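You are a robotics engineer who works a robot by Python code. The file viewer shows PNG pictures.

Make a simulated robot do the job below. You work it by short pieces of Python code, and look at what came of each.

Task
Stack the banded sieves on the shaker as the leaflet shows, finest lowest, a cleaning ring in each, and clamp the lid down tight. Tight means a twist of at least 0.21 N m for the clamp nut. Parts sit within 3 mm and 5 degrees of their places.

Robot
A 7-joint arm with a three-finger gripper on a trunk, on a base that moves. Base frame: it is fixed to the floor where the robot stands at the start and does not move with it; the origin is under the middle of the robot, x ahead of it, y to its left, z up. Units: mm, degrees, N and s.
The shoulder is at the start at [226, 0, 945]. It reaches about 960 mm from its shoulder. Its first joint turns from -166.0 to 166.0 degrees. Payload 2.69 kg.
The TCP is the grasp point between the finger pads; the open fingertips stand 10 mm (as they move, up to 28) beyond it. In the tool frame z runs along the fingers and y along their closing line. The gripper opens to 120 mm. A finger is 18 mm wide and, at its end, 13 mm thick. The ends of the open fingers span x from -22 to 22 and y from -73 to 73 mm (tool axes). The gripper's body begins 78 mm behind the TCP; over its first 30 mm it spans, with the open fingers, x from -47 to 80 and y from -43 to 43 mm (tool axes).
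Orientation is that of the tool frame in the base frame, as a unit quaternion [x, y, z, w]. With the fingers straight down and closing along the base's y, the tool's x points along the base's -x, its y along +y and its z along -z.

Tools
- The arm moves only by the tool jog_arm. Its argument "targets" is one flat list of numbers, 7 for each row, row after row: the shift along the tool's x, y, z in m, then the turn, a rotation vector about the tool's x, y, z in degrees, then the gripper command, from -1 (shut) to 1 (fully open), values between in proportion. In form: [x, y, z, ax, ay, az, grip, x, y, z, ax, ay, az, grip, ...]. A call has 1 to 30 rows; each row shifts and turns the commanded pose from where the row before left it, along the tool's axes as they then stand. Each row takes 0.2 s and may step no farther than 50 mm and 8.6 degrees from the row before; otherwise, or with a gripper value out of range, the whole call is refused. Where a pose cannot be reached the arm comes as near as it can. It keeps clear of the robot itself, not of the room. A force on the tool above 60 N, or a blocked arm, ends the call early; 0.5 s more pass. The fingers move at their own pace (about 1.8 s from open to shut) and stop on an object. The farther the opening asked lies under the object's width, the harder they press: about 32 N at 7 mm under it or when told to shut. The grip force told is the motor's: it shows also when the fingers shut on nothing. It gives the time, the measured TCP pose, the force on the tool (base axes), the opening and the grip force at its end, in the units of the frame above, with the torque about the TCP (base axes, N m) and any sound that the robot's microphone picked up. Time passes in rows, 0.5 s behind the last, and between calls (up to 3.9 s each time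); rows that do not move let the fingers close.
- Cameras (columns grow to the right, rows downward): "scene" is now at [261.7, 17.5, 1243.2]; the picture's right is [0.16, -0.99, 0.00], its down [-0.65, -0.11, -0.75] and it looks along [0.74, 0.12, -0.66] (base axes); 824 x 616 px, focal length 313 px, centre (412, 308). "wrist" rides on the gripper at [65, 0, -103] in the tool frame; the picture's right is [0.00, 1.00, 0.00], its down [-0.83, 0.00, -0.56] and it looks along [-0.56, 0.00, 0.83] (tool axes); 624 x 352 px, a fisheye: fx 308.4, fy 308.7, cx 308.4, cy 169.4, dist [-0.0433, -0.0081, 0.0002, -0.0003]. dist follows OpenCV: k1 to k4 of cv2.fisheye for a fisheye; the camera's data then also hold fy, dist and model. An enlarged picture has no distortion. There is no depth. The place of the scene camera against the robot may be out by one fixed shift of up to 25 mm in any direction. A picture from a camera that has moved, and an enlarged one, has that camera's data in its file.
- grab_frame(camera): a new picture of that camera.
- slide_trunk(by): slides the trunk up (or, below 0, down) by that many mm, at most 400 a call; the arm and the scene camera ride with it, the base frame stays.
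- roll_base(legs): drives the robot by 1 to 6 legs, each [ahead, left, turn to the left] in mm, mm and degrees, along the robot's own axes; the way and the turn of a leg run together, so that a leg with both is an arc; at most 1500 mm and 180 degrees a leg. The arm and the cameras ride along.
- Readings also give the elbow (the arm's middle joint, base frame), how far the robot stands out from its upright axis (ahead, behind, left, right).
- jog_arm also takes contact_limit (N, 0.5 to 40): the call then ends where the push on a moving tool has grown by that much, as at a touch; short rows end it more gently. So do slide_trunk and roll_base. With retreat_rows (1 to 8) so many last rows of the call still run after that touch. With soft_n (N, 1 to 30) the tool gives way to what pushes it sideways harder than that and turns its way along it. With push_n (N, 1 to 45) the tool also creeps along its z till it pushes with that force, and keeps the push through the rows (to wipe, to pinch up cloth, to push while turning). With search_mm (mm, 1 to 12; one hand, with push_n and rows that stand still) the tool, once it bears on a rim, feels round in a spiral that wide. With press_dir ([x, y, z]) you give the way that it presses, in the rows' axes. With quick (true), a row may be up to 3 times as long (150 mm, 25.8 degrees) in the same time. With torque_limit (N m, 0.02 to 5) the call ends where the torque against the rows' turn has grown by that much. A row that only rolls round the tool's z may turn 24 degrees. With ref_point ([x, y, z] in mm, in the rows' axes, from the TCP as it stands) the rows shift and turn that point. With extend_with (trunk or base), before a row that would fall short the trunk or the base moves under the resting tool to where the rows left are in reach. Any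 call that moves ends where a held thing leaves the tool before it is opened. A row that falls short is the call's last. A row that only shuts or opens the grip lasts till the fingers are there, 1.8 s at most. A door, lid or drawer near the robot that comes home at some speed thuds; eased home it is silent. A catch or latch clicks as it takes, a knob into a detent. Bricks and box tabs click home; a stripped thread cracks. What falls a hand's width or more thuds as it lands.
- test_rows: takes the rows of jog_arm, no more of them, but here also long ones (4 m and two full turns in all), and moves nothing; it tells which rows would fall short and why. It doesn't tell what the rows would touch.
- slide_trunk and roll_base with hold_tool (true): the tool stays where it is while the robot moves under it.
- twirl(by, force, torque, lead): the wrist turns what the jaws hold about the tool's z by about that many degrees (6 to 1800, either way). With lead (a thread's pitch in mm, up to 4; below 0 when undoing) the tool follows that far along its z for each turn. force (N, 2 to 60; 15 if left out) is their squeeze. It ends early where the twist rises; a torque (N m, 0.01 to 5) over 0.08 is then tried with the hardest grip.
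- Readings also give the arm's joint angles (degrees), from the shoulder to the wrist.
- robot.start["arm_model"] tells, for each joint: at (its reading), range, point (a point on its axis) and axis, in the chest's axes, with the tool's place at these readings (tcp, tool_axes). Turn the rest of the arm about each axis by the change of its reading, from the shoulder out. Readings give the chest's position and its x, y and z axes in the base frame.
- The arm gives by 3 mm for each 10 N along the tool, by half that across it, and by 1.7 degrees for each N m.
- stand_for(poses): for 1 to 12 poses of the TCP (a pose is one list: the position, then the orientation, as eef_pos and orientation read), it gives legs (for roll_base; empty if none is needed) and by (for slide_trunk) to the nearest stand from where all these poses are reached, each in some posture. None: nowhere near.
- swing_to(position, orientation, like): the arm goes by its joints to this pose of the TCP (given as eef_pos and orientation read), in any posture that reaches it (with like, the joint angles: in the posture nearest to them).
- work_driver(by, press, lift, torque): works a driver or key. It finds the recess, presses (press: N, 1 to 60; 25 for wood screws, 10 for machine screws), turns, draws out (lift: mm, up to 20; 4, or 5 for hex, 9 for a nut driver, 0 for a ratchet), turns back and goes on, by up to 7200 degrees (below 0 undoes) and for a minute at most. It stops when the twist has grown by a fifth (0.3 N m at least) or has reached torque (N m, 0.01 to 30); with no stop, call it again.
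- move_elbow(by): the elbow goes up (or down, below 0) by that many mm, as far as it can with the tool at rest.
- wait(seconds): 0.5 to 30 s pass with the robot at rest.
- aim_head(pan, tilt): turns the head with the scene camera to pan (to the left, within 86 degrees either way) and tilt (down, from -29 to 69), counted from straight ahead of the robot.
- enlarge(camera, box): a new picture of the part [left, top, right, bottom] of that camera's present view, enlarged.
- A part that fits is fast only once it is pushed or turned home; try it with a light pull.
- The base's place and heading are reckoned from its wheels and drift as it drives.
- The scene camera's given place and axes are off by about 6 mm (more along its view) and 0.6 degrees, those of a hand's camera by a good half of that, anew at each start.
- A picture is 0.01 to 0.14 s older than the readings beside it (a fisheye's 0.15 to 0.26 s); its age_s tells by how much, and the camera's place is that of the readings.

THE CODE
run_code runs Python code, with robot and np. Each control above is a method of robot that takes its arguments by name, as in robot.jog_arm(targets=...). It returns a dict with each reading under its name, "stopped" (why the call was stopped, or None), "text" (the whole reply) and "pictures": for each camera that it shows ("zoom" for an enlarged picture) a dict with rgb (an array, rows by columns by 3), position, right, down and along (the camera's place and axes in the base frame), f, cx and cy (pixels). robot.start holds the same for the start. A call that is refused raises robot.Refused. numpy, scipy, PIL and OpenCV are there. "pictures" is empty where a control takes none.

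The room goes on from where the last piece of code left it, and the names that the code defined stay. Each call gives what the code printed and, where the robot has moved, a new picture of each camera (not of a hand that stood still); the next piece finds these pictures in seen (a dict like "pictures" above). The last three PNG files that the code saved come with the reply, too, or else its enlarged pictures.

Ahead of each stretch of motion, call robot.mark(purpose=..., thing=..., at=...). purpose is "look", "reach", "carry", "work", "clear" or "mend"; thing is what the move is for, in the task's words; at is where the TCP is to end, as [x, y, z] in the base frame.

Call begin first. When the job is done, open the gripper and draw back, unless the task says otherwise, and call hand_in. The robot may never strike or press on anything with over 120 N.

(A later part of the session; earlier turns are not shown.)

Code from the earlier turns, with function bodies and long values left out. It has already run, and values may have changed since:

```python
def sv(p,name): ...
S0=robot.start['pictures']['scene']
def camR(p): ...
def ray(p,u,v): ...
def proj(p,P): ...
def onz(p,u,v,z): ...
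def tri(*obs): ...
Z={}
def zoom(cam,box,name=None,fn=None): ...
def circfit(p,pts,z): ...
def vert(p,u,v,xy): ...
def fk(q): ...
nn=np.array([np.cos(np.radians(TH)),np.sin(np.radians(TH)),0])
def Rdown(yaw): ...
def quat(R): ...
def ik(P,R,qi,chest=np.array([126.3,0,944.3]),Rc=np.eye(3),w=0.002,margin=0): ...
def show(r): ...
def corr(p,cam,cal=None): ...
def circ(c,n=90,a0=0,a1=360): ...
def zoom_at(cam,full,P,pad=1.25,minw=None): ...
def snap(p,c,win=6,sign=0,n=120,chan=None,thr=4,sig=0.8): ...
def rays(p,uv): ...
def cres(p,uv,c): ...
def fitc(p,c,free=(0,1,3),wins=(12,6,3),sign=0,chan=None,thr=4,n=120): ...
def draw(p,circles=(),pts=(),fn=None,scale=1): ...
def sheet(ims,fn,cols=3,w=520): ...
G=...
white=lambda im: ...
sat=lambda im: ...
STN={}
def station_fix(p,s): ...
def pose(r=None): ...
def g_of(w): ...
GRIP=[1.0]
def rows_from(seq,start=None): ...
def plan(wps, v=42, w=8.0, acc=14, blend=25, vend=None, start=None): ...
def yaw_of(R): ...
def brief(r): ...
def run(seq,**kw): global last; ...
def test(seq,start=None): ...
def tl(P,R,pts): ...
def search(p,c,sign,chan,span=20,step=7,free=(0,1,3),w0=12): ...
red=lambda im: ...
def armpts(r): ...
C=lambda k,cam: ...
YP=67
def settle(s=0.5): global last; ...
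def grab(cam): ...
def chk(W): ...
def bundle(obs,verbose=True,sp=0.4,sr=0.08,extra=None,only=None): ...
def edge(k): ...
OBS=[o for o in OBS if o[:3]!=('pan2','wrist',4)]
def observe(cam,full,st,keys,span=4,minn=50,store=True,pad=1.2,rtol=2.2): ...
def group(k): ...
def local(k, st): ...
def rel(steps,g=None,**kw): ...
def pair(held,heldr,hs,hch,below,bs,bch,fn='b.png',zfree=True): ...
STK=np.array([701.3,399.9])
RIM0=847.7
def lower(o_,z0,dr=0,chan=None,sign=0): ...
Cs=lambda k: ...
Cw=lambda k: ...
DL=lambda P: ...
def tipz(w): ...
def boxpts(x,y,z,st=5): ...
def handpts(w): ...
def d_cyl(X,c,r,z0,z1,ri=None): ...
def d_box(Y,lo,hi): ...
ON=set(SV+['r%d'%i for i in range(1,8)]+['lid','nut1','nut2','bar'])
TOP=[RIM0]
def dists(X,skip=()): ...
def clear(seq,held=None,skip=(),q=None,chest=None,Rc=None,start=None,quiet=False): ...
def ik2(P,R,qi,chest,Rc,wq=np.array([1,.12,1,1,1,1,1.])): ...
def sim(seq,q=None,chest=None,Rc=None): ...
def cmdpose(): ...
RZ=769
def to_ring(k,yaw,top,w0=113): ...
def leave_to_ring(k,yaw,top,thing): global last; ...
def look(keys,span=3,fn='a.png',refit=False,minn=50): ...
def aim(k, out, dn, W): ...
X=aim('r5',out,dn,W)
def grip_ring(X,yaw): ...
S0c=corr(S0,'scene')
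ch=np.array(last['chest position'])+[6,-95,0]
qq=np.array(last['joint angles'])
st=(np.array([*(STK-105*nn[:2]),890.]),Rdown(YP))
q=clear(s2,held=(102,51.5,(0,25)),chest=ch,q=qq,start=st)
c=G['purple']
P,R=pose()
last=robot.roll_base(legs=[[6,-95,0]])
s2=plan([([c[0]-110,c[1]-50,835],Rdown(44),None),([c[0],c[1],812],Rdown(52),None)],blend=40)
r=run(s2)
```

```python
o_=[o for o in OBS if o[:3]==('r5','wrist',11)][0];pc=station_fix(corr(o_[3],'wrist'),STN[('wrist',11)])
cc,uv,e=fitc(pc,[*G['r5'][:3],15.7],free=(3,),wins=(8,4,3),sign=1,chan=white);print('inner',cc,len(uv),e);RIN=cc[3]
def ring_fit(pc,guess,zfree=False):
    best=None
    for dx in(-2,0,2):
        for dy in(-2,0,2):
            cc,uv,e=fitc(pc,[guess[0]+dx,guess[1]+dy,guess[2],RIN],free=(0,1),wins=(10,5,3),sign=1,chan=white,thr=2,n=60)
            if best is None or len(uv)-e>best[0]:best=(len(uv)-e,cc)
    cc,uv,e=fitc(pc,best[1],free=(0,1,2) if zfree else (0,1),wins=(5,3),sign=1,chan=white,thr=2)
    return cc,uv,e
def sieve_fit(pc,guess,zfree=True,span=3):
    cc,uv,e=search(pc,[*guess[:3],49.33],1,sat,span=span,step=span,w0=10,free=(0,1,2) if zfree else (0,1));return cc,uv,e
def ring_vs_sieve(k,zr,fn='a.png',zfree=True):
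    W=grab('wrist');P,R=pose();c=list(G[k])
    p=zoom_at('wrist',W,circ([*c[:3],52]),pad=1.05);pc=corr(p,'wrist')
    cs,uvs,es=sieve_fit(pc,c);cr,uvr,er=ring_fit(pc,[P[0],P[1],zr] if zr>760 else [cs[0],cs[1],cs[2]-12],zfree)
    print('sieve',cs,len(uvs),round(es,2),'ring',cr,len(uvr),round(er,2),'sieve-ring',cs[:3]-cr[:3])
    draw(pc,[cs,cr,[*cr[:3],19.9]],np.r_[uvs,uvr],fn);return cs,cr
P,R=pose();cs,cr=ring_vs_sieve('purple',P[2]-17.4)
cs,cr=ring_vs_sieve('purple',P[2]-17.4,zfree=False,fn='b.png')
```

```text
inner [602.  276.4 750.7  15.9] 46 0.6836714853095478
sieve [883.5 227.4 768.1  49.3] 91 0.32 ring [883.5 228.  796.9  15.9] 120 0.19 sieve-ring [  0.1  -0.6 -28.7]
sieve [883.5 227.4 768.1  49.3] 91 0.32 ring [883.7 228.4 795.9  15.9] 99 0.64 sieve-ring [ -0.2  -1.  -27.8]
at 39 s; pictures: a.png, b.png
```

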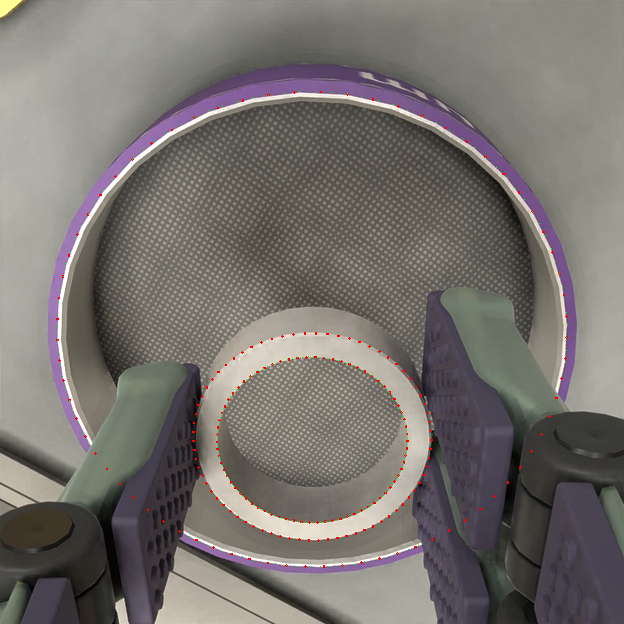

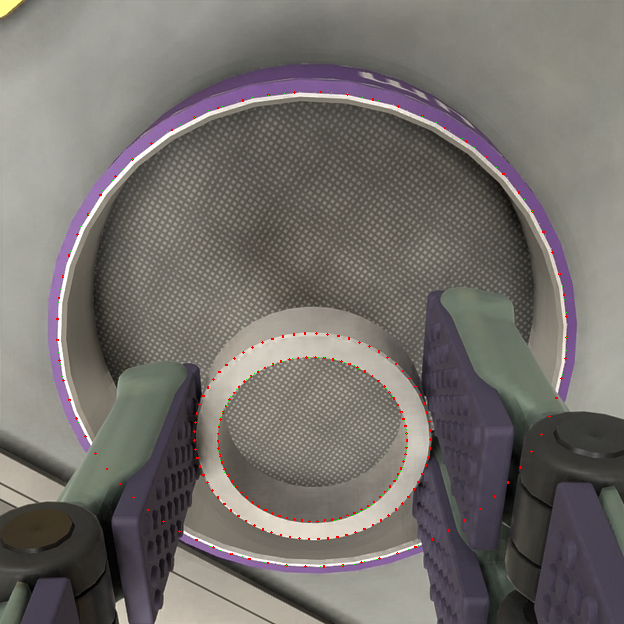

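```python
def lower_ring(cs,cr):
    d=cs[:3]-cr[:3];h=-d[2]+12
    steps=[(d[0],d[1],-(h-6)/2),(0,0,-(h-6)/2),(0,0,-3),(0,0,-1.5),(0,0,-1.5),(0,0,-1.2),(0,0,-1)]
    return rel(steps,contact_limit=2.5)
r=lower_ring(np.array([883.5,227.4,768.1]),np.array([883.5,228.1,796.6]))
brief(settle())
cs,cr=ring_vs_sieve('purple',756)
```

```text
t 41.4 P [883.9 226.2 773.5] yaw 52.1 zaxis [0.36, 0.05] w 39.3 gf 18.4 F [0.5, 0.7, 0.4] T [0.0, 0.01, 0.03] 
  q [-68.7, 98.1, 104.6, 75.0, -101.7, -77.9, -56.3] elbow [526.7, 220.3, 1077.8] chest [264.6, -100.8, 1034.8] stopped: stopped in row 6: the force on the tool changed by as much as was asked; the commanded pose now lies on the row's line, as far along as the tool got
  >> joints allow a turn about the tool's z of: [220.0, -120.0]
  >> stopped in row 6: the force on the tool changed by as much as was asked; the commanded pose now lies on the row's line, as far along as the tool got
t 41.9 P [883.9 226.2 773.5] yaw 52.1 zaxis [0.36, 0.05] w 39.3 gf 18.2 F [-0.1, -0.1, 0.2] T [0.01, 0.0, -0.02] 
  q [-68.6, 98.1, 104.7, 75.0, -101.7, -77.9, -56.3] elbow [526.7, 220.3, 1077.8] chest [264.6, -100.8, 1034.8] stopped: None
  >> mean force: [-0.28, -0.33, 0.4]
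sieve [884.1 226.2 767.4  49.3] 84 0.33 ring [883.9 227.3 756.2  15.9] 120 0.09 sieve-ring [ 0.1 -1.1 11.2]
at 42 s; pictures: scene, wrist, a.png
```

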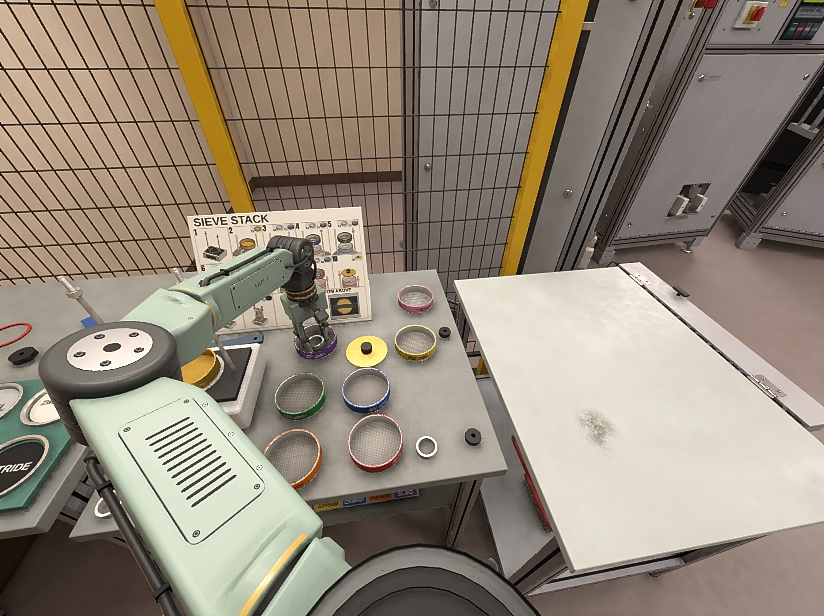

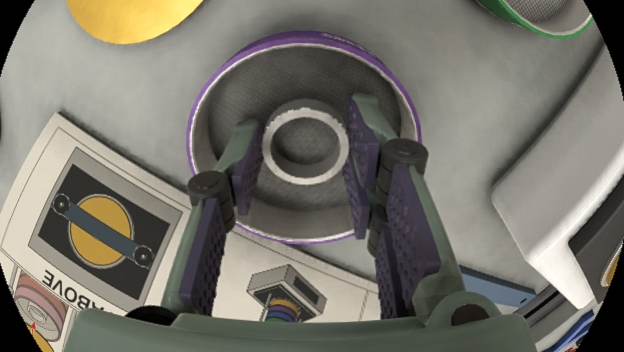

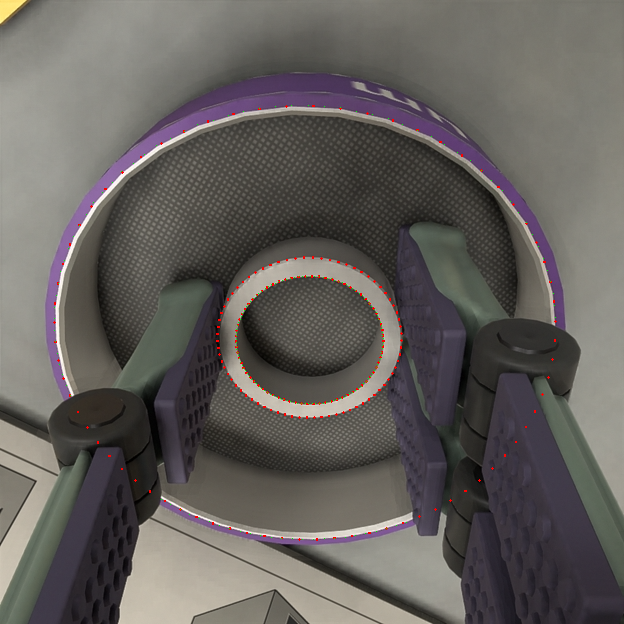

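```python
def ring_to_sieve(k,cs,cr,yaw=None):
    P,R=pose();d=cs[:2]-cr[:2];d=d if np.linalg.norm(d)>0.6 else np.zeros(2)
    P1=P+[d[0],d[1],0];R2=R if yaw is None else Rdown(yaw)
    robot.mark(purpose='clear',thing='cleaning ring',at=[P1[0],P1[1],804])
    seq=([(P1,R,GRIP[0])] if d.any() else [])+[(P1,R,g_of(48))]
    seq+=[(P1+[0,0,dz],R,g_of(48)) for dz in(6,18,28,31)]
    top=P1+[0,0,31];seq+=[(top,R,g_of(48)),(top,R,1.)]
    st=(top,R);g=GRIP[0];GRIP[0]=1.
    r=run(seq)
    robot.mark(purpose='reach',thing=k+' sieve',at=[P1[0],P1[1],769])
    e=np.array([P1[0],P1[1],P1[2]-5])
    s2=plan([(e,R2,1.,18)],start=st);s2+=[s2[-1],(e,R2,g_of(94))]
    global last
    last=robot.jog_arm(targets=rows_from(s2,start=st));GRIP[0]=s2[-1][2];brief(last)
ring_to_sieve('purple',cs,cr)
brief(settle())
def in_hand(fn='a.png'):
    P,R=pose();p=zoom('wrist',[160,0,455,295]);pc=corr(p,'wrist')
    cs,uvs,es=sieve_fit(pc,P+[0,0,-1]);cr,uvr,er=ring_fit(pc,[cs[0],cs[1],cs[2]-12],True)
    Pm=p['position']-R@np.array([65.3,0,-102.7])
    print('sieve in tool',(cs[:3]-Pm)@R,len(uvs),round(es,2),'sieve-ring',cs[:3]-cr[:3],len(uvr),round(er,2))
    draw(pc,[cs,cr],np.r_[uvs,uvr],fn);return (cs[:3]-Pm)@R
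ih=in_hand()
```

```text
t 45.5 P [884.3 225.9 806.9] yaw 52.1 zaxis [0.15, -0.05] w 119.6 gf 0.0 F [0.8, -0.2, 0.9] T [0.01, -0.01, -0.01] 
  q [-69.0, 100.1, 102.1, 75.2, -102.9, -81.1, -56.4] elbow [524.5, 218.0, 1092.6] chest [264.5, -100.8, 1034.8] stopped: None
  >> mean force: [-0.16, -0.03, -0.12]
  >> joints allow a turn about the tool's z of: [230.0, -120.0]
t 47.7 P [883.6 226.3 771.1] yaw 52.2 zaxis [-0.15, 0.05] w 99.8 gf 25.4 F [0.2, -0.2, -1.0] T [0.01, 0.02, -0.01] 
  q [-68.6, 97.6, 104.6, 75.0, -101.3, -78.1, -56.5] elbow [526.8, 220.2, 1075.9] chest [264.4, -101.7, 1037.2] stopped: None
  >> mean force: [0.09, -0.09, 0.17]
  >> joints allow a turn about the tool's z of: [230.0, -120.0]
t 48.2 P [883.6 226.4 771.1] yaw 52.2 zaxis [-0.15, 0.05] w 99.8 gf 24.9 F [0.3, 0.0, 0.0] T [0.05, 0.03, 0.0] 
  q [-68.6, 97.6, 104.6, 75.0, -101.3, -78.1, -56.5] elbow [526.8, 220.2, 1075.9] chest [264.4, -101.7, 1037.2] stopped: None
  >> mean force: [0.03, 0.13, 0.2]
sieve in tool [-1.3 -0.7  3.6] 117 0.27 sieve-ring [ 1.1 -0.5 11.4] 120 0.08
at 48 s; pictures: scene, wrist, a.png
```

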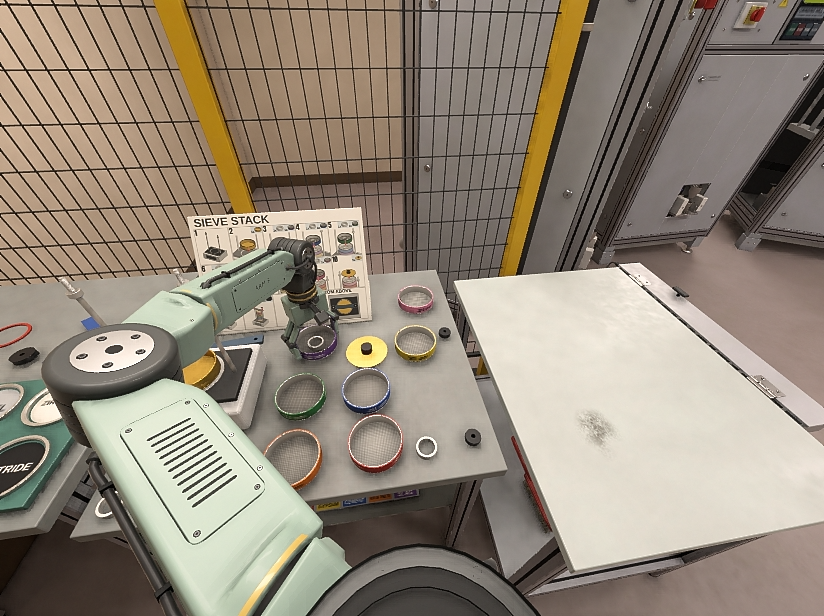

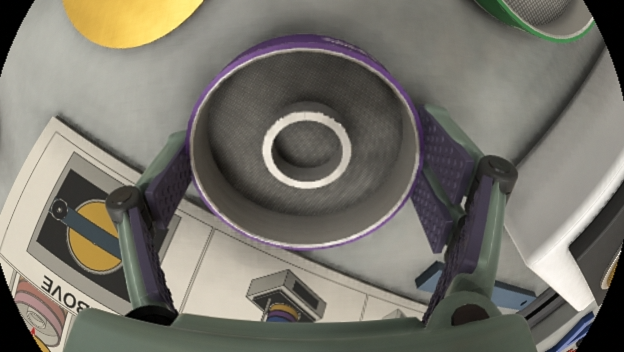

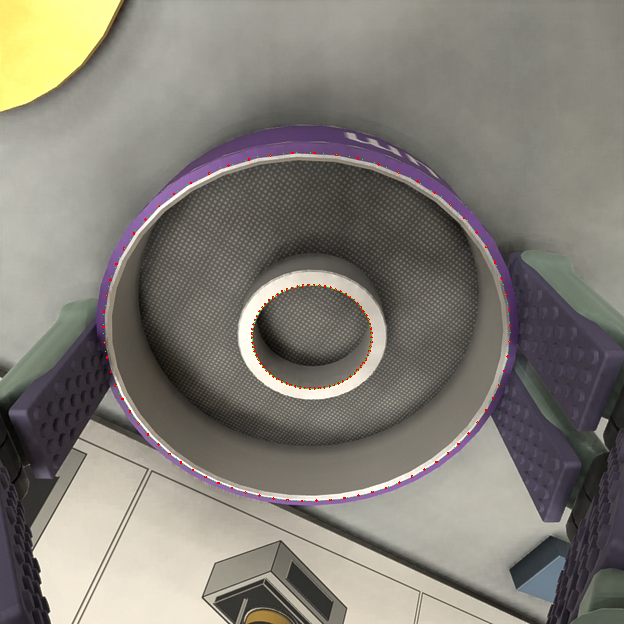

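```python
def carry_seq(top,ih,via,gap=7):
    P,R=pose();T=np.r_[STK,0]-Rdown(YP)@np.array([ih[0],ih[1],0]);zh=top+29.4+ih[2]+gap
    F=T-100*nn;M=T-25*nn
    wps=[([P[0],P[1],P[2]+55],R,None,28)]+[([v[0],v[1],v[2] if len(v)>2 else zh+6],Rdown(v[3] if len(v)>3 else YP),None,42) for v in via]
    wps+=[([F[0],F[1],zh+7],Rdown(YP),None,42),([M[0],M[1],zh+5],None,None,30),([T[0],T[1],zh],None,None,18)]
    return plan(wps,blend=32,acc=11)
ON.discard('purple')
seq=carry_seq(RIM0,ih,[(690,175,880,60),(612,275)])
clear(seq,held=(100,51.5,(ih[2],ih[2]+29)))
```

```text
19 rows; hand [('stack', (7.4, 18)), ('rodR', (12.2, 17)), ('rodL', (13.6, 17)), ('leaflet', (20.4, 0)), ('lid', (25.9, 0))] 
   arm [('rodR', (42, 0)), ('rodL', (51, 18)), ('leaflet', (153, 0))] ikerr 0.1 end q [-95.   98.2  87.3  76.5 -97.3 -94.5 -49.2] elbow [ 369.6  255.8 1090.1]
at 48 s; pictures: none, as the robot has not moved
```

```python
robot.mark(purpose='carry',thing='purple sieve',at=[*STK,RIM0+26+ih[2]])
r=run(seq);brief(settle())
ih=in_hand()
P,R=pose();p=zoom('wrist',[200,0,415,120]);pc=corr(p,'wrist');Z['cur']=p
draw(pc,[[*STK,RIM0,50.5],G['seat']],fn='b.png',scale=2)
```

```text
t 52.4 P [698.4 400.1 885.6] yaw 66.9 zaxis [0.06, -0.1] w 99.8 gf 25.2 F [0.3, -0.4, -1.0] T [0.0, 0.0, 0.0] 
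  q [-94.9, 104.0, 94.4, 76.4, -104.6, -89.2, -47.9] elbow [371.0, 249.3, 1118.4] chest [264.9, -102.0, 1033.9] stopped: None
  >> joints allow a turn about the tool's z of: [220.0, -120.0]
t 52.9 P [698.3 400.  885.5] yaw 66.9 zaxis [0.06, -0.1] w 99.8 gf 25.0 F [0.3, -0.7, -0.8] T [0.0, 0.01, -0.03] 
  q [-95.0, 103.9, 94.3, 76.4, -104.6, -89.2, -47.9] elbow [371.0, 249.3, 1118.4] chest [264.9, -102.0, 1033.9] stopped: None
  >> mean force: [0.02, 0.21, -1.28]
sieve in tool [-1.5 -0.1  3.4] 116 0.29 sieve-ring [ 1.1 -0.3 11.5] 120 0.08
at 53 s; pictures: scene, wrist, a.png, b.png
```

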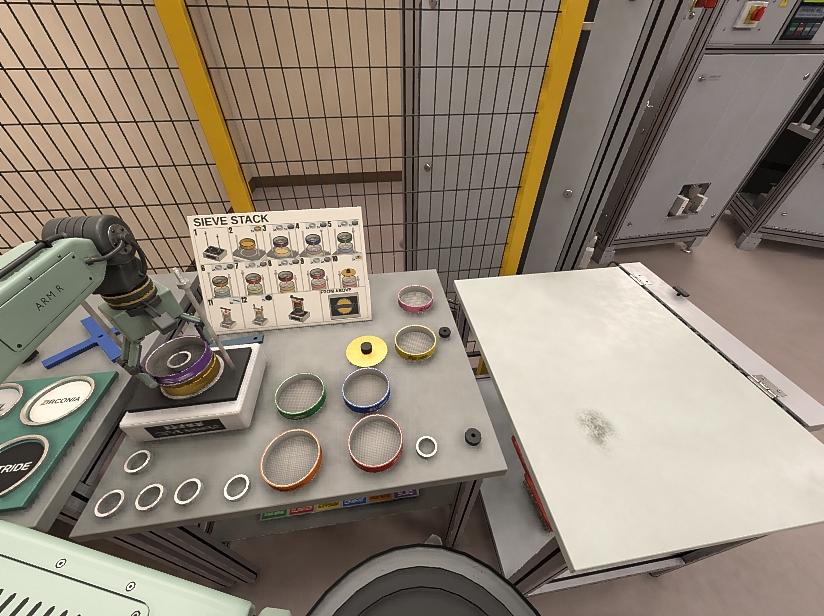

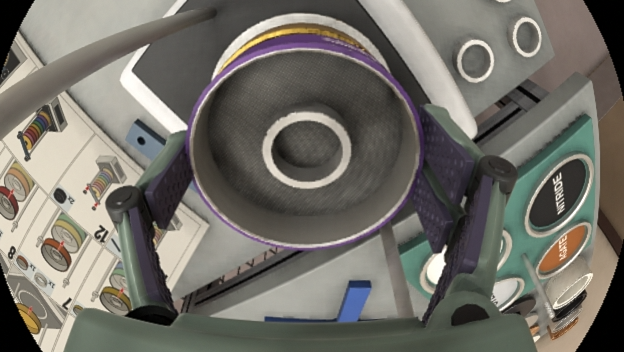

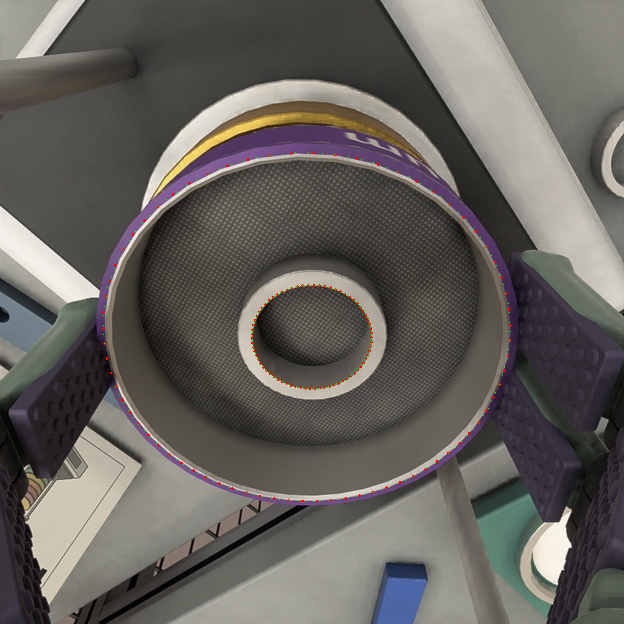

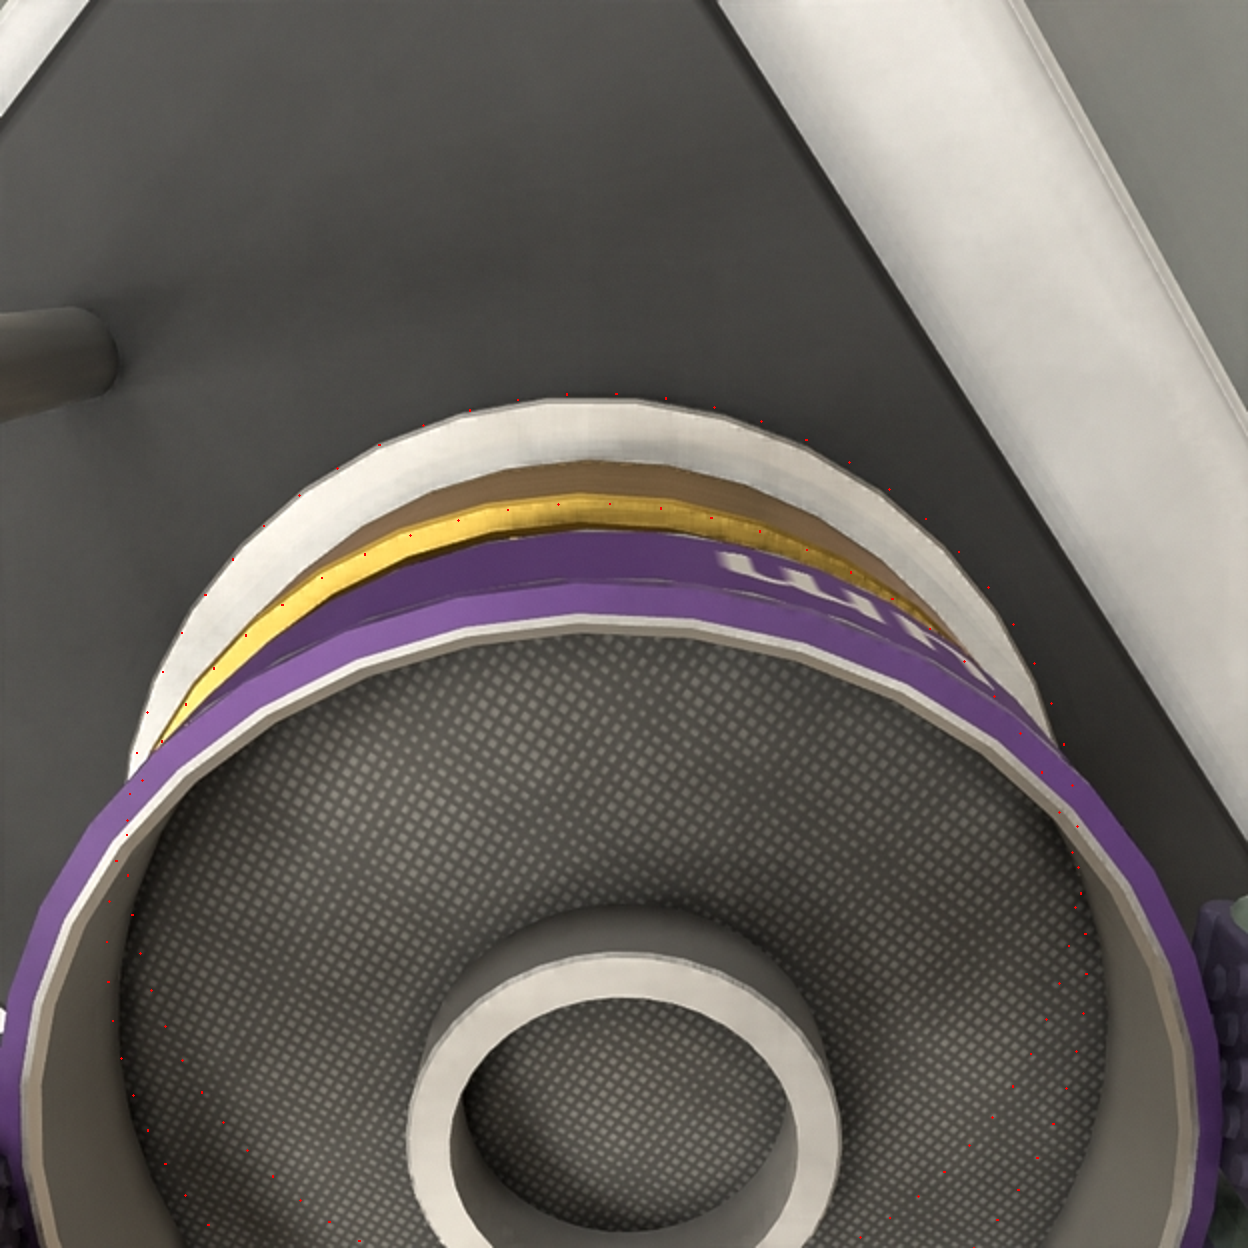

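```python
def over(top,below='sieve',fn='a.png'):
    P,R=pose();p=zoom('wrist',[160,0,455,295]);pc=corr(p,'wrist')
    cs,uvs,es=sieve_fit(pc,P+[0,0,-2])
    p2=zoom('wrist',[200,0,415,120]);pc=corr(p2,'wrist');res={}
    c,uv,e=fitc(pc,[*STK,822.1,55.55],free=(0,1),wins=(14,6,3),sign=-1,chan=white,n=360);res['seat']=(c,uv,e)
    if below=='pan':
        c,uv,e=fitc(pc,[c[0],c[1],top,50.5],free=(0,1),wins=(8,4,3),sign=-1,chan=red,n=360);res['rim']=(c,uv,e)
    for k,(c,uv,e) in res.items(): print(k,c,len(uv),round(e,2),'minus held',c[:3]-cs[:3])
    draw(pc,[v[0] for v in res.values()],np.concatenate([v[1] for v in res.values()]),fn,scale=1)
    return cs,res
cs,res=over(RIM0,'pan')
```

```text
seat [701.7 399.  822.1  55.5] 137 0.46 minus held [  1.7  -2.3 -60.9]
rim [701.1 399.6 847.7  50.5] 99 0.48 minus held [  1.1  -1.7 -35.3]
at 53 s; pictures: a.png
```

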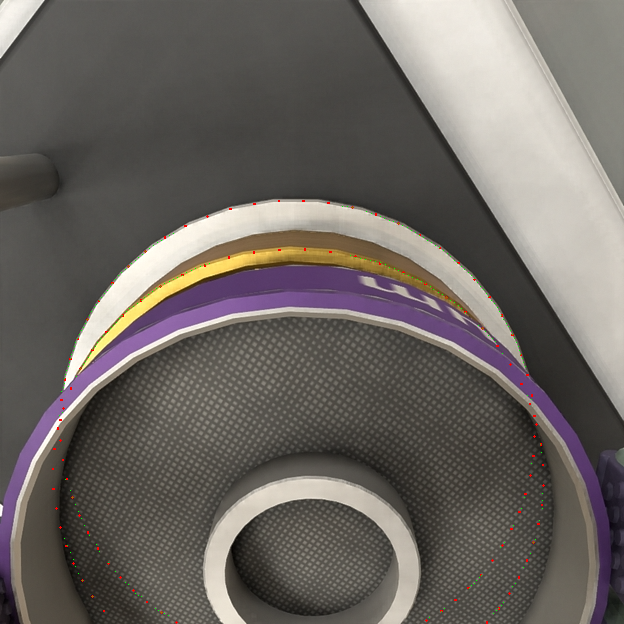

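```python
def seat_it(d,h):
    return rel([(d[0],d[1],-min(2.5,h-6)),(0,0,-(h-2.5-3)),(0,0,-2),(0,0,-1.5),(0,0,-1.5),(0,0,-1.2),(0,0,-1)],contact_limit=6)
r=seat_it((1.3,-1.9),9.3);brief(settle())
cs,res=over(RIM0,'sieve');ih=in_hand('b.png')
S=grab('scene');zoom_at('scene',S,circ([*STK,850,62]));sv(zoom_at('scene',S,circ([*STK,850,62])),'c.png')
```

```text
t 55.0 P [700.7 397.3 877. ] yaw 66.9 zaxis [-0.1, -0.06] w 99.8 gf 24.7 F [-0.5, 1.2, -0.1] T [0.06, 0.01, 0.01] 
  q [-94.9, 103.1, 94.6, 77.0, -103.7, -88.6, -48.5] elbow [369.1, 254.0, 1111.1] chest [264.8, -102.0, 1033.8] stopped: stopped in row 7: the force on the tool changed by as much as was asked; the commanded pose now lies on the row's line, as far along as the tool got
  >> joints allow a turn about the tool's z of: [220.0, -120.0]
  >> stopped in row 7: the force on the tool changed by as much as was asked; the commanded pose now lies on the row's line, as far along as the tool got
t 55.6 P [700.7 397.3 877. ] yaw 66.9 zaxis [-0.1, -0.06] w 99.8 gf 24.8 F [-0.3, 0.1, 0.2] T [0.05, 0.03, -0.03] 
  q [-94.9, 103.1, 94.6, 77.0, -103.7, -88.6, -48.5] elbow [369.1, 254.0, 1111.1] chest [264.9, -102.0, 1033.9] stopped: None
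  >> mean force: [-0.2, 0.3, 0.13]
seat [701.6 400.1 822.1  55.5] 117 0.52 minus held [  0.2  -0.6 -51.3]
sieve in tool [-1.3 -0.3  3.5] 116 0.27 sieve-ring [ 1.1 -0.3 11.4] 120 0.07
at 56 s; pictures: scene, wrist, a.png, b.png, c.png
```

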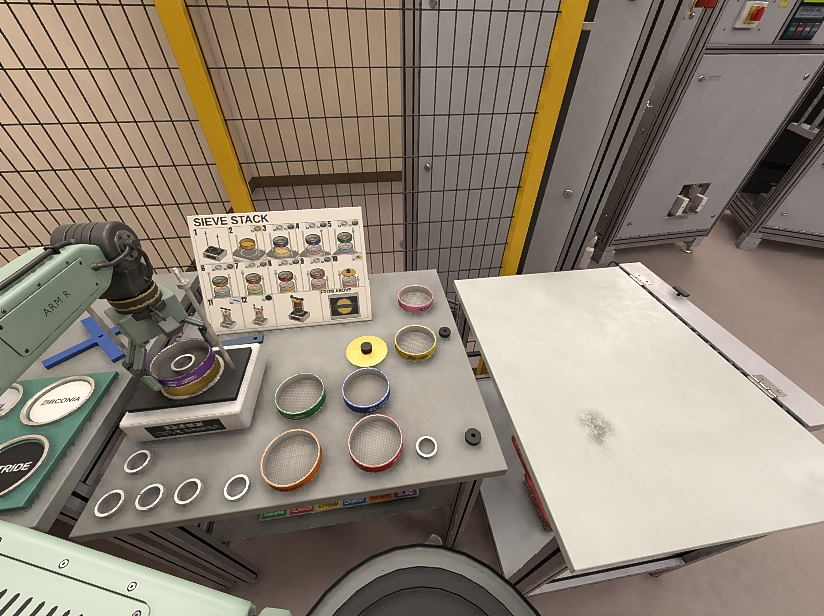

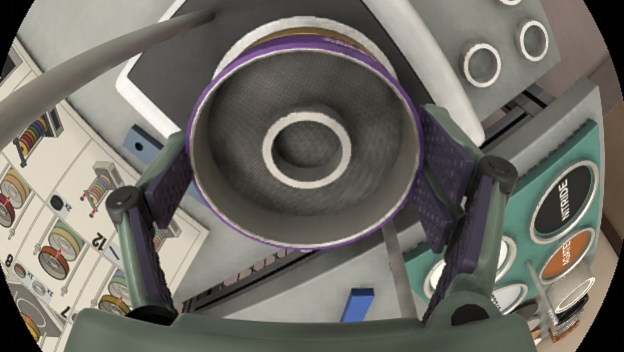

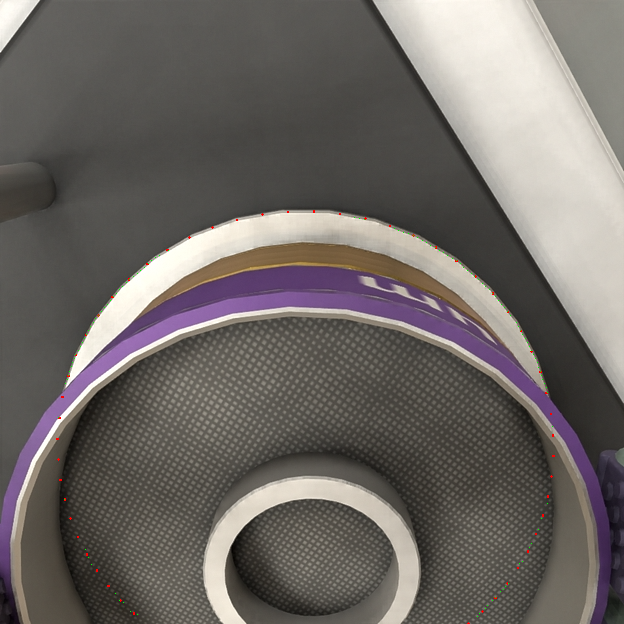

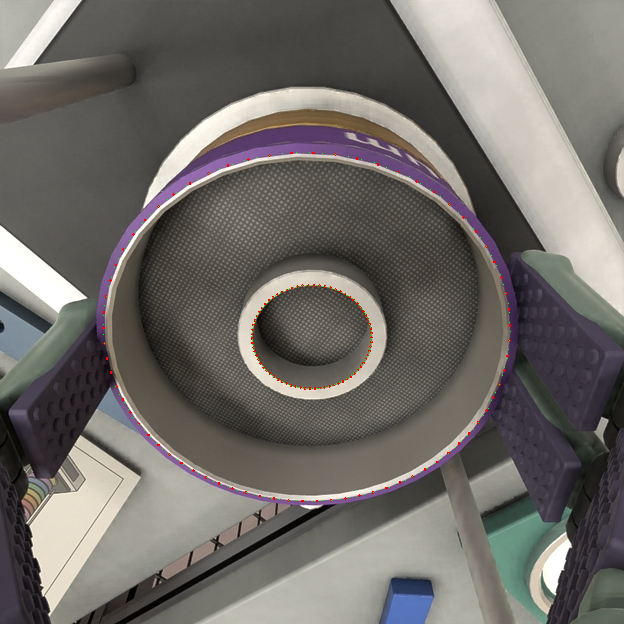

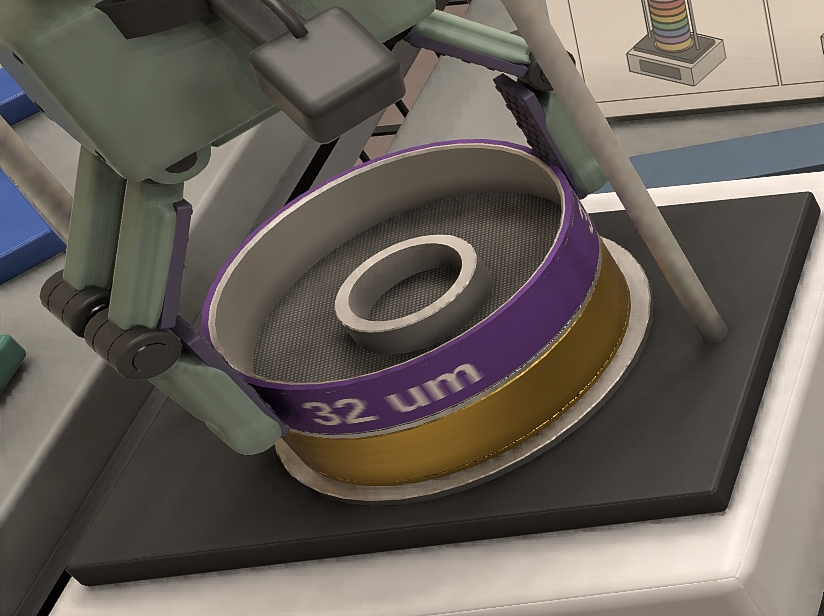

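```python
TOP[0]=873.5
g0=GRIP[0];seq=to_ring('r3',84,TOP[0]);GRIP[0]=g0
clear(seq[1:],start=seq[0][:2])
leave_to_ring('r3',84,TOP[0],'purple sieve')
brief(settle())
out,dn,W=look(['r3','r2','r1'])
X=aim('r3',out,dn,W)
```

```text
12 rows; hand [('stack', (4.5, 0)), ('rodR', (10.7, 2)), ('rodL', (15.1, 2)), ('r3', (23.5, 11)), ('r2', (25.8, 11))] 
   arm [('rodR', (48, 0)), ('rodL', (53, 0)), ('stack', (176, 11))] ikerr 0.2 end q [-126.   103.1   98.2  115.5  -98.5  -77.1  -71.8] elbow [ 187.   203.3 1110.4]
t 59.6 P [534.7 320.6 867.4] yaw 81.7 zaxis [0.24, -0.1] w 57.3 gf 0.0 F [0.6, -0.1, 0.1] T [-0.06, 0.0, 0.0] 
  q [-119.7, 75.6, 68.6, 112.1, -83.8, -114.8, -70.2] elbow [217.1, 219.8, 957.8] chest [264.1, -101.2, 1033.7] stopped: None
  >> out of reach, approached as far as the arm can: row 9 (row 9: the arm would meet the robot's body; short by 20.0 mm and 2.0 degrees)
  >> joints allow a turn about the tool's z of: [0.0, -100.0]
t 60.2 P [534.9 320.6 867.4] yaw 81.6 zaxis [0.07, -0.09] w 57.3 gf 0.2 F [-0.2, -0.2, -0.6] T [0.05, 0.01, 0.01] 
  q [-119.6, 75.6, 68.6, 112.0, -83.9, -114.7, -70.2] elbow [217.1, 219.8, 957.8] chest [264.2, -101.2, 1033.7] stopped: None
  >> mean force: [-0.01, -0.25, 0.5]
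r3 wrist [525.7 313.3 750.7  19.9] was [523.8 312.1 750.7  19.9] 120 0.23 
r2 wrist [508.  370.7 750.7  20. ] was [505.9 369.2 750.7  19.9] 88 0.22 
r1 wrist [489.2 428.5 750.7  20. ] was [487.2 426.7 750.7  19.9] 45 0.26 DROPPED
cam - reading [1.1 1.1 1.3]
r3 seen [525.2 312.7 750.4] map [523.8 312.1 750.7]
at 60 s; pictures: scene, wrist, a.png
```

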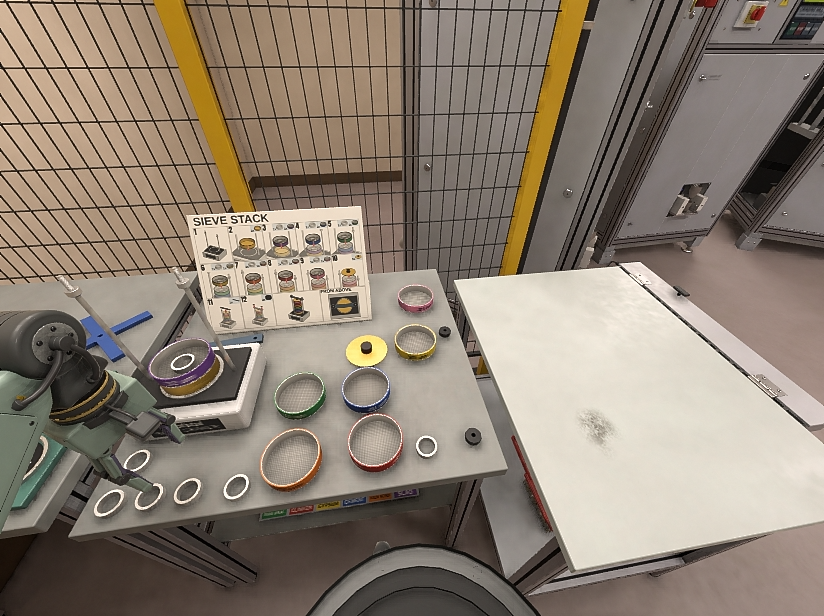

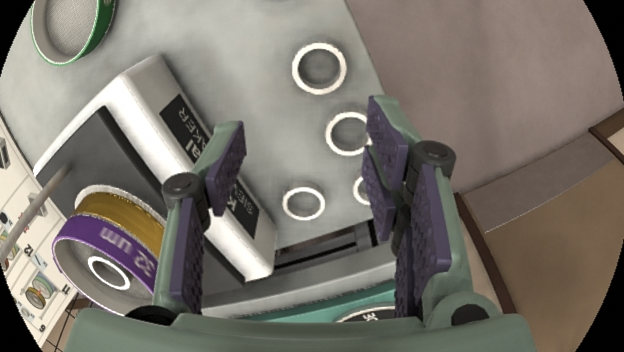

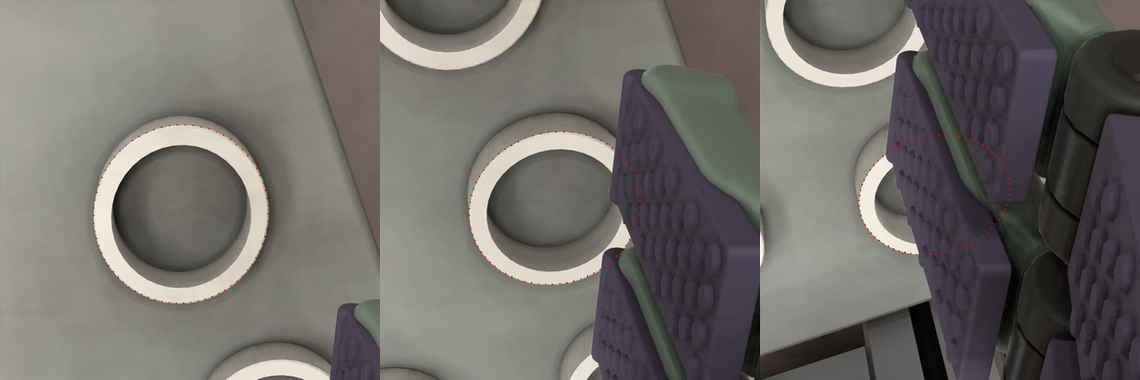

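```python
robot.mark(purpose='reach',thing='cleaning ring',at=[524,312,RZ])
last=robot.roll_base(legs=[[0,0,22]],hold_tool=True);brief(last);print(last['robot x, y, heading'])
brief(settle())
out,dn,W=look(['r3','r2','r6','green'],span=8)
X=aim('r3',out,dn,W)
test(plan([([X[0],X[1],800],Rdown(84),None),([X[0],X[1],RZ],Rdown(84),None)]))
```

```text
t 63.7 P [533.3 319.8 868.7] yaw 82.0 zaxis [0.16, -0.01] w 57.3 gf 0.1 F [0.3, -0.6, -0.5] T [-0.01, 0.02, 0.0] 
  q [-97.8, 75.8, 70.4, 125.7, -89.4, -113.9, -85.5] elbow [204.2, 306.6, 957.3] chest [255.4, -55.0, 1034.1] stopped: None
[142.6, -98.7, 21.7]
t 64.2 P [533.4 319.7 868.7] yaw 82.0 zaxis [0.16, -0.01] w 57.3 gf 0.0 F [-0.2, 0.9, 0.0] T [0.0, 0.01, 0.0] 
  q [-97.8, 75.8, 70.4, 125.7, -89.4, -113.9, -85.5] elbow [201.2, 307.6, 957.5] chest [255.5, -55.1, 1034.1] stopped: None
  >> mean force: [-0.13, -0.09, -0.17]
r3 wrist [525.1 312.3 750.7  19.9] was [523.8 312.1 750.7  19.9] 120 0.26 
r2 wrist [507.4 369.5 750.7  19.9] was [505.9 369.2 750.7  19.9] 89 0.24 
r6 wrist [555.5 436.3 750.7  19.9] was [553.8 436.1 750.7  19.9] 115 0.31 
green wrist [729.7 199.1 768.1  49.4] was [728.4 199.4 768.1  49.3] 120 0.2 
cam - reading [ 1.3  0.7 -0.5]
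r3 seen [524.5 312.  750.9] map [523.8 312.1 750.7]
5 rows: every row is in reach
at 64 s; pictures: scene, wrist, a.png
```

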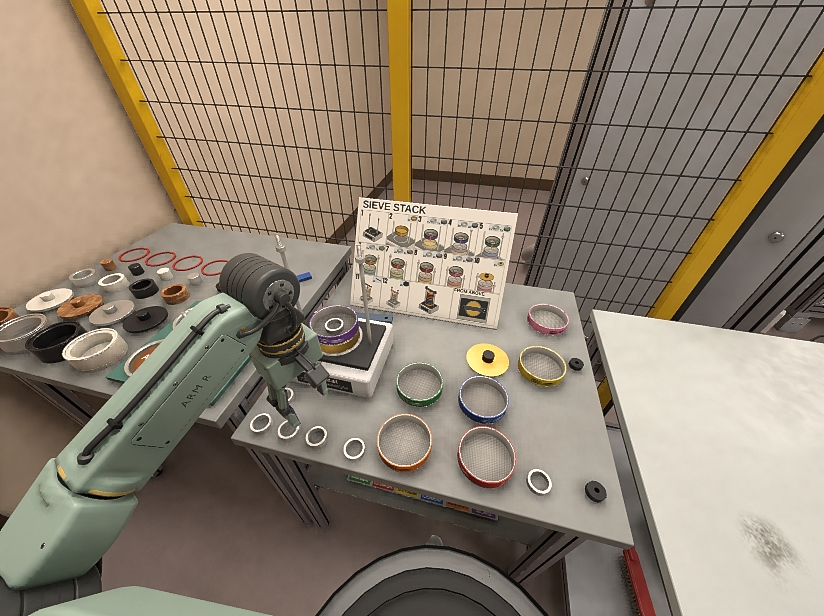

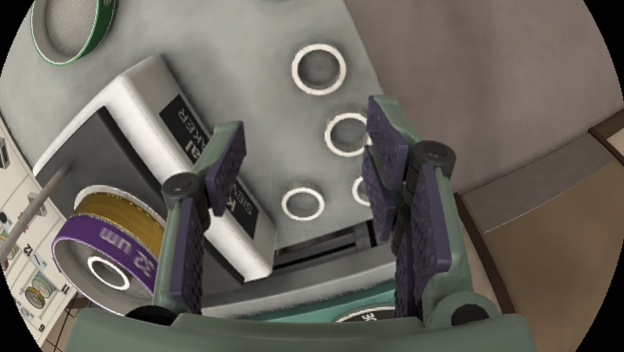

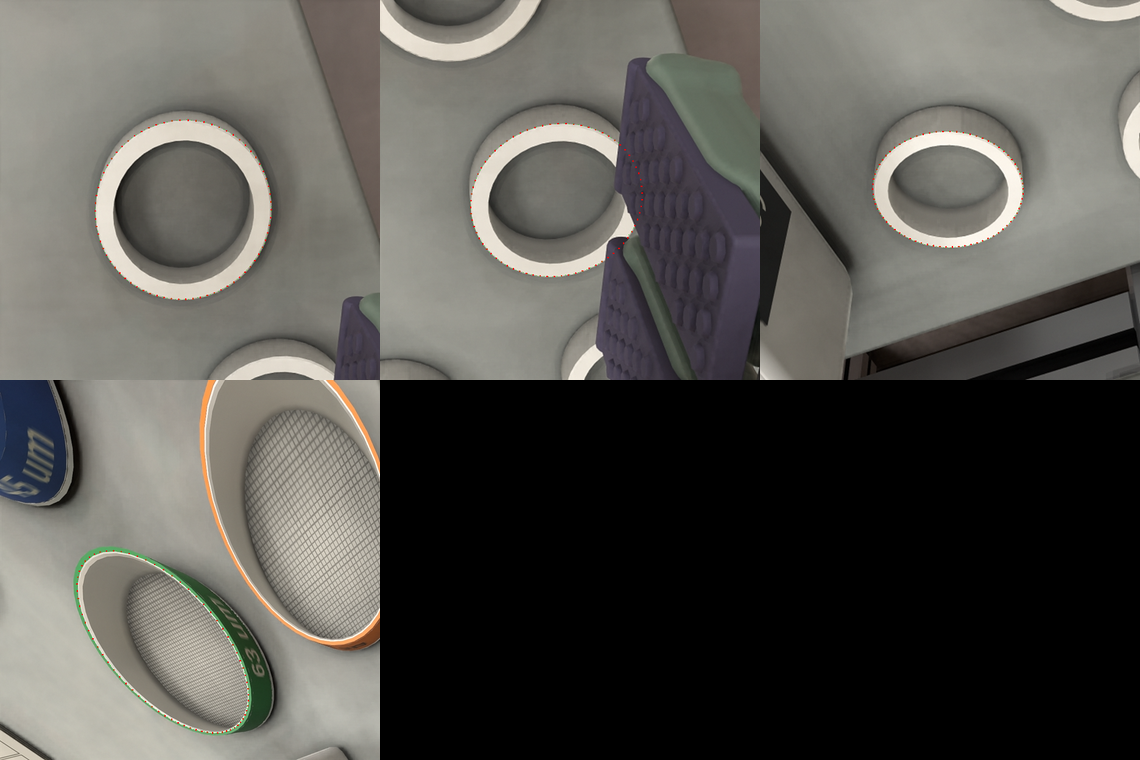

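```python
def grip_ring(X,yaw):
    robot.mark(purpose='reach',thing='cleaning ring',at=[X[0],X[1],RZ]);P,R=pose()
    wps=([([X[0],X[1],800],Rdown(yaw),None,32)] if P[2]>815 else [])+[([X[0],X[1],RZ],Rdown(yaw),None,18)]
    seq=plan(wps,blend=14);seq+=[seq[-1],(seq[-1][0],seq[-1][1],g_of(34))]
    return run(seq)
r=grip_ring(X,84);ON.discard('r3')
def ring_carry(k,yaw,via=()):
    P,R=pose();c=G[k]
    return plan([([P[0],P[1],818],R,None,30)]+[(v[:3],Rdown(v[3]),None) for v in via]+[([c[0]+0.5,c[1],812],Rdown(yaw),None)],blend=28)
s2=ring_carry('blue',60,[(640,170,828,70)])
clear(s2,held=(39,20,(18,30)));test(s2)
```

```text
t 66.9 P [525.2 312.  768.9] yaw 83.8 zaxis [-0.16, 0.01] w 37.2 gf 12.5 F [-0.3, -0.2, 0.9] T [0.02, 0.02, 0.0] 
  q [-104.5, 82.8, 91.4, 128.7, -83.5, -93.6, -86.1] elbow [164.0, 290.3, 988.6] chest [254.5, -55.0, 1033.9] stopped: None
  >> mean force: [0.13, 0.11, -0.01]
  >> joints allow a turn about the tool's z of: [250.0, -90.0]
13 rows; hand [('r2', (12.8, 0)), ('blue', (16.8, 12)), ('green', (25.4, 9)), ('orange', (26.1, 5)), ('shaker', (33.5, 4))] 
   arm [('rodR', (101, 12)), ('stack', (143, 12)), ('shaker', (155, 12))] ikerr 0.1 end q [ -48.4   83.    83.7  118.9  -86.9  -98.9 -108.1] elbow [501.5 306.9 993.8]
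13 rows: every row is in reach
at 67 s; pictures: scene, wrist
```

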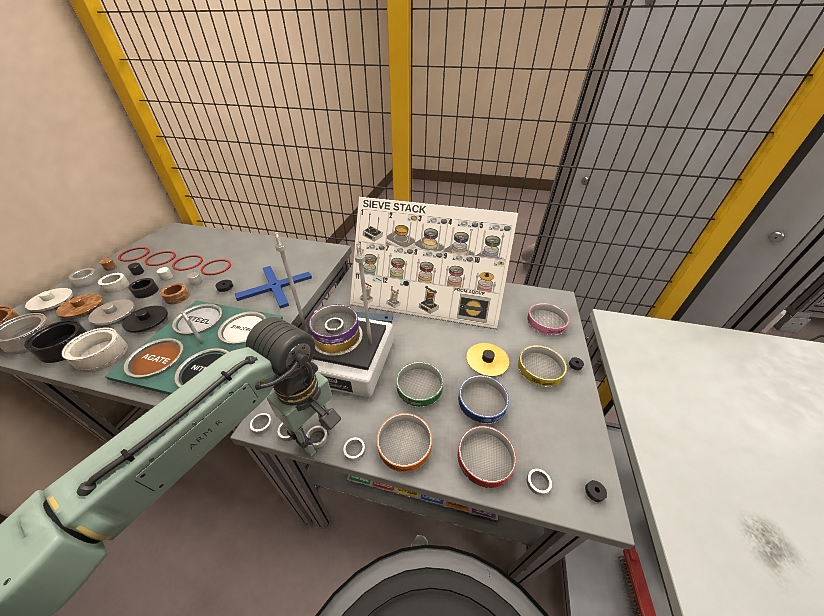

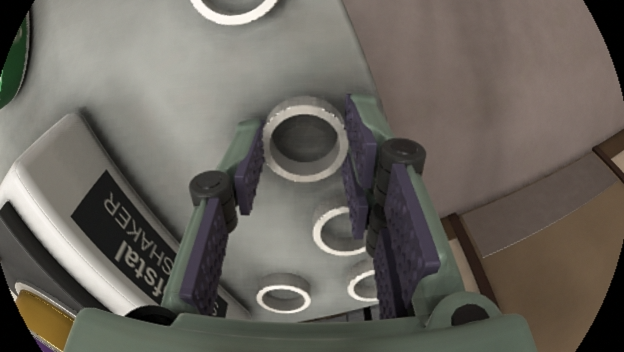

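```python
RIN=15.95
def carry_ring(k,s2):
    robot.mark(purpose='carry',thing='cleaning ring',at=[*G[k][:2],774.5])
    r=run(s2);brief(settle());P,R=pose();return ring_vs_sieve(k,P[2]-17.6)
cs,cr=carry_ring('blue',s2)
```

```text
t 70.0 P [767.4  66.9 811.4] yaw 60.0 zaxis [0.04, 0.16] w 37.2 gf 12.1 F [0.9, 0.4, 0.0] T [0.0, 0.02, -0.03] 
  q [-48.7, 88.2, 86.5, 118.6, -90.1, -94.1, -108.2] elbow [501.3, 308.6, 1021.1] chest [255.6, -53.8, 1031.1] stopped: None
  >> joints allow a turn about the tool's z of: [280.0, -60.0]
t 70.5 P [767.3  67.2 811.5] yaw 60.2 zaxis [0.2, 0.11] w 37.2 gf 12.3 F [0.5, -0.4, -0.8] T [0.02, -0.02, -0.02] 
  q [-48.8, 88.2, 86.4, 118.7, -90.0, -94.1, -108.2] elbow [502.4, 309.7, 1025.0] chest [255.6, -53.8, 1031.1] stopped: None
  >> mean force: [-0.13, -0.24, -0.33]
sieve [766.2  65.1 768.1  49.3] 92 0.22 ring [768.6  67.5 793.4  15.9] 111 0.24 sieve-ring [ -2.5  -2.5 -25.3]
at 70 s; pictures: scene, wrist, a.png
```

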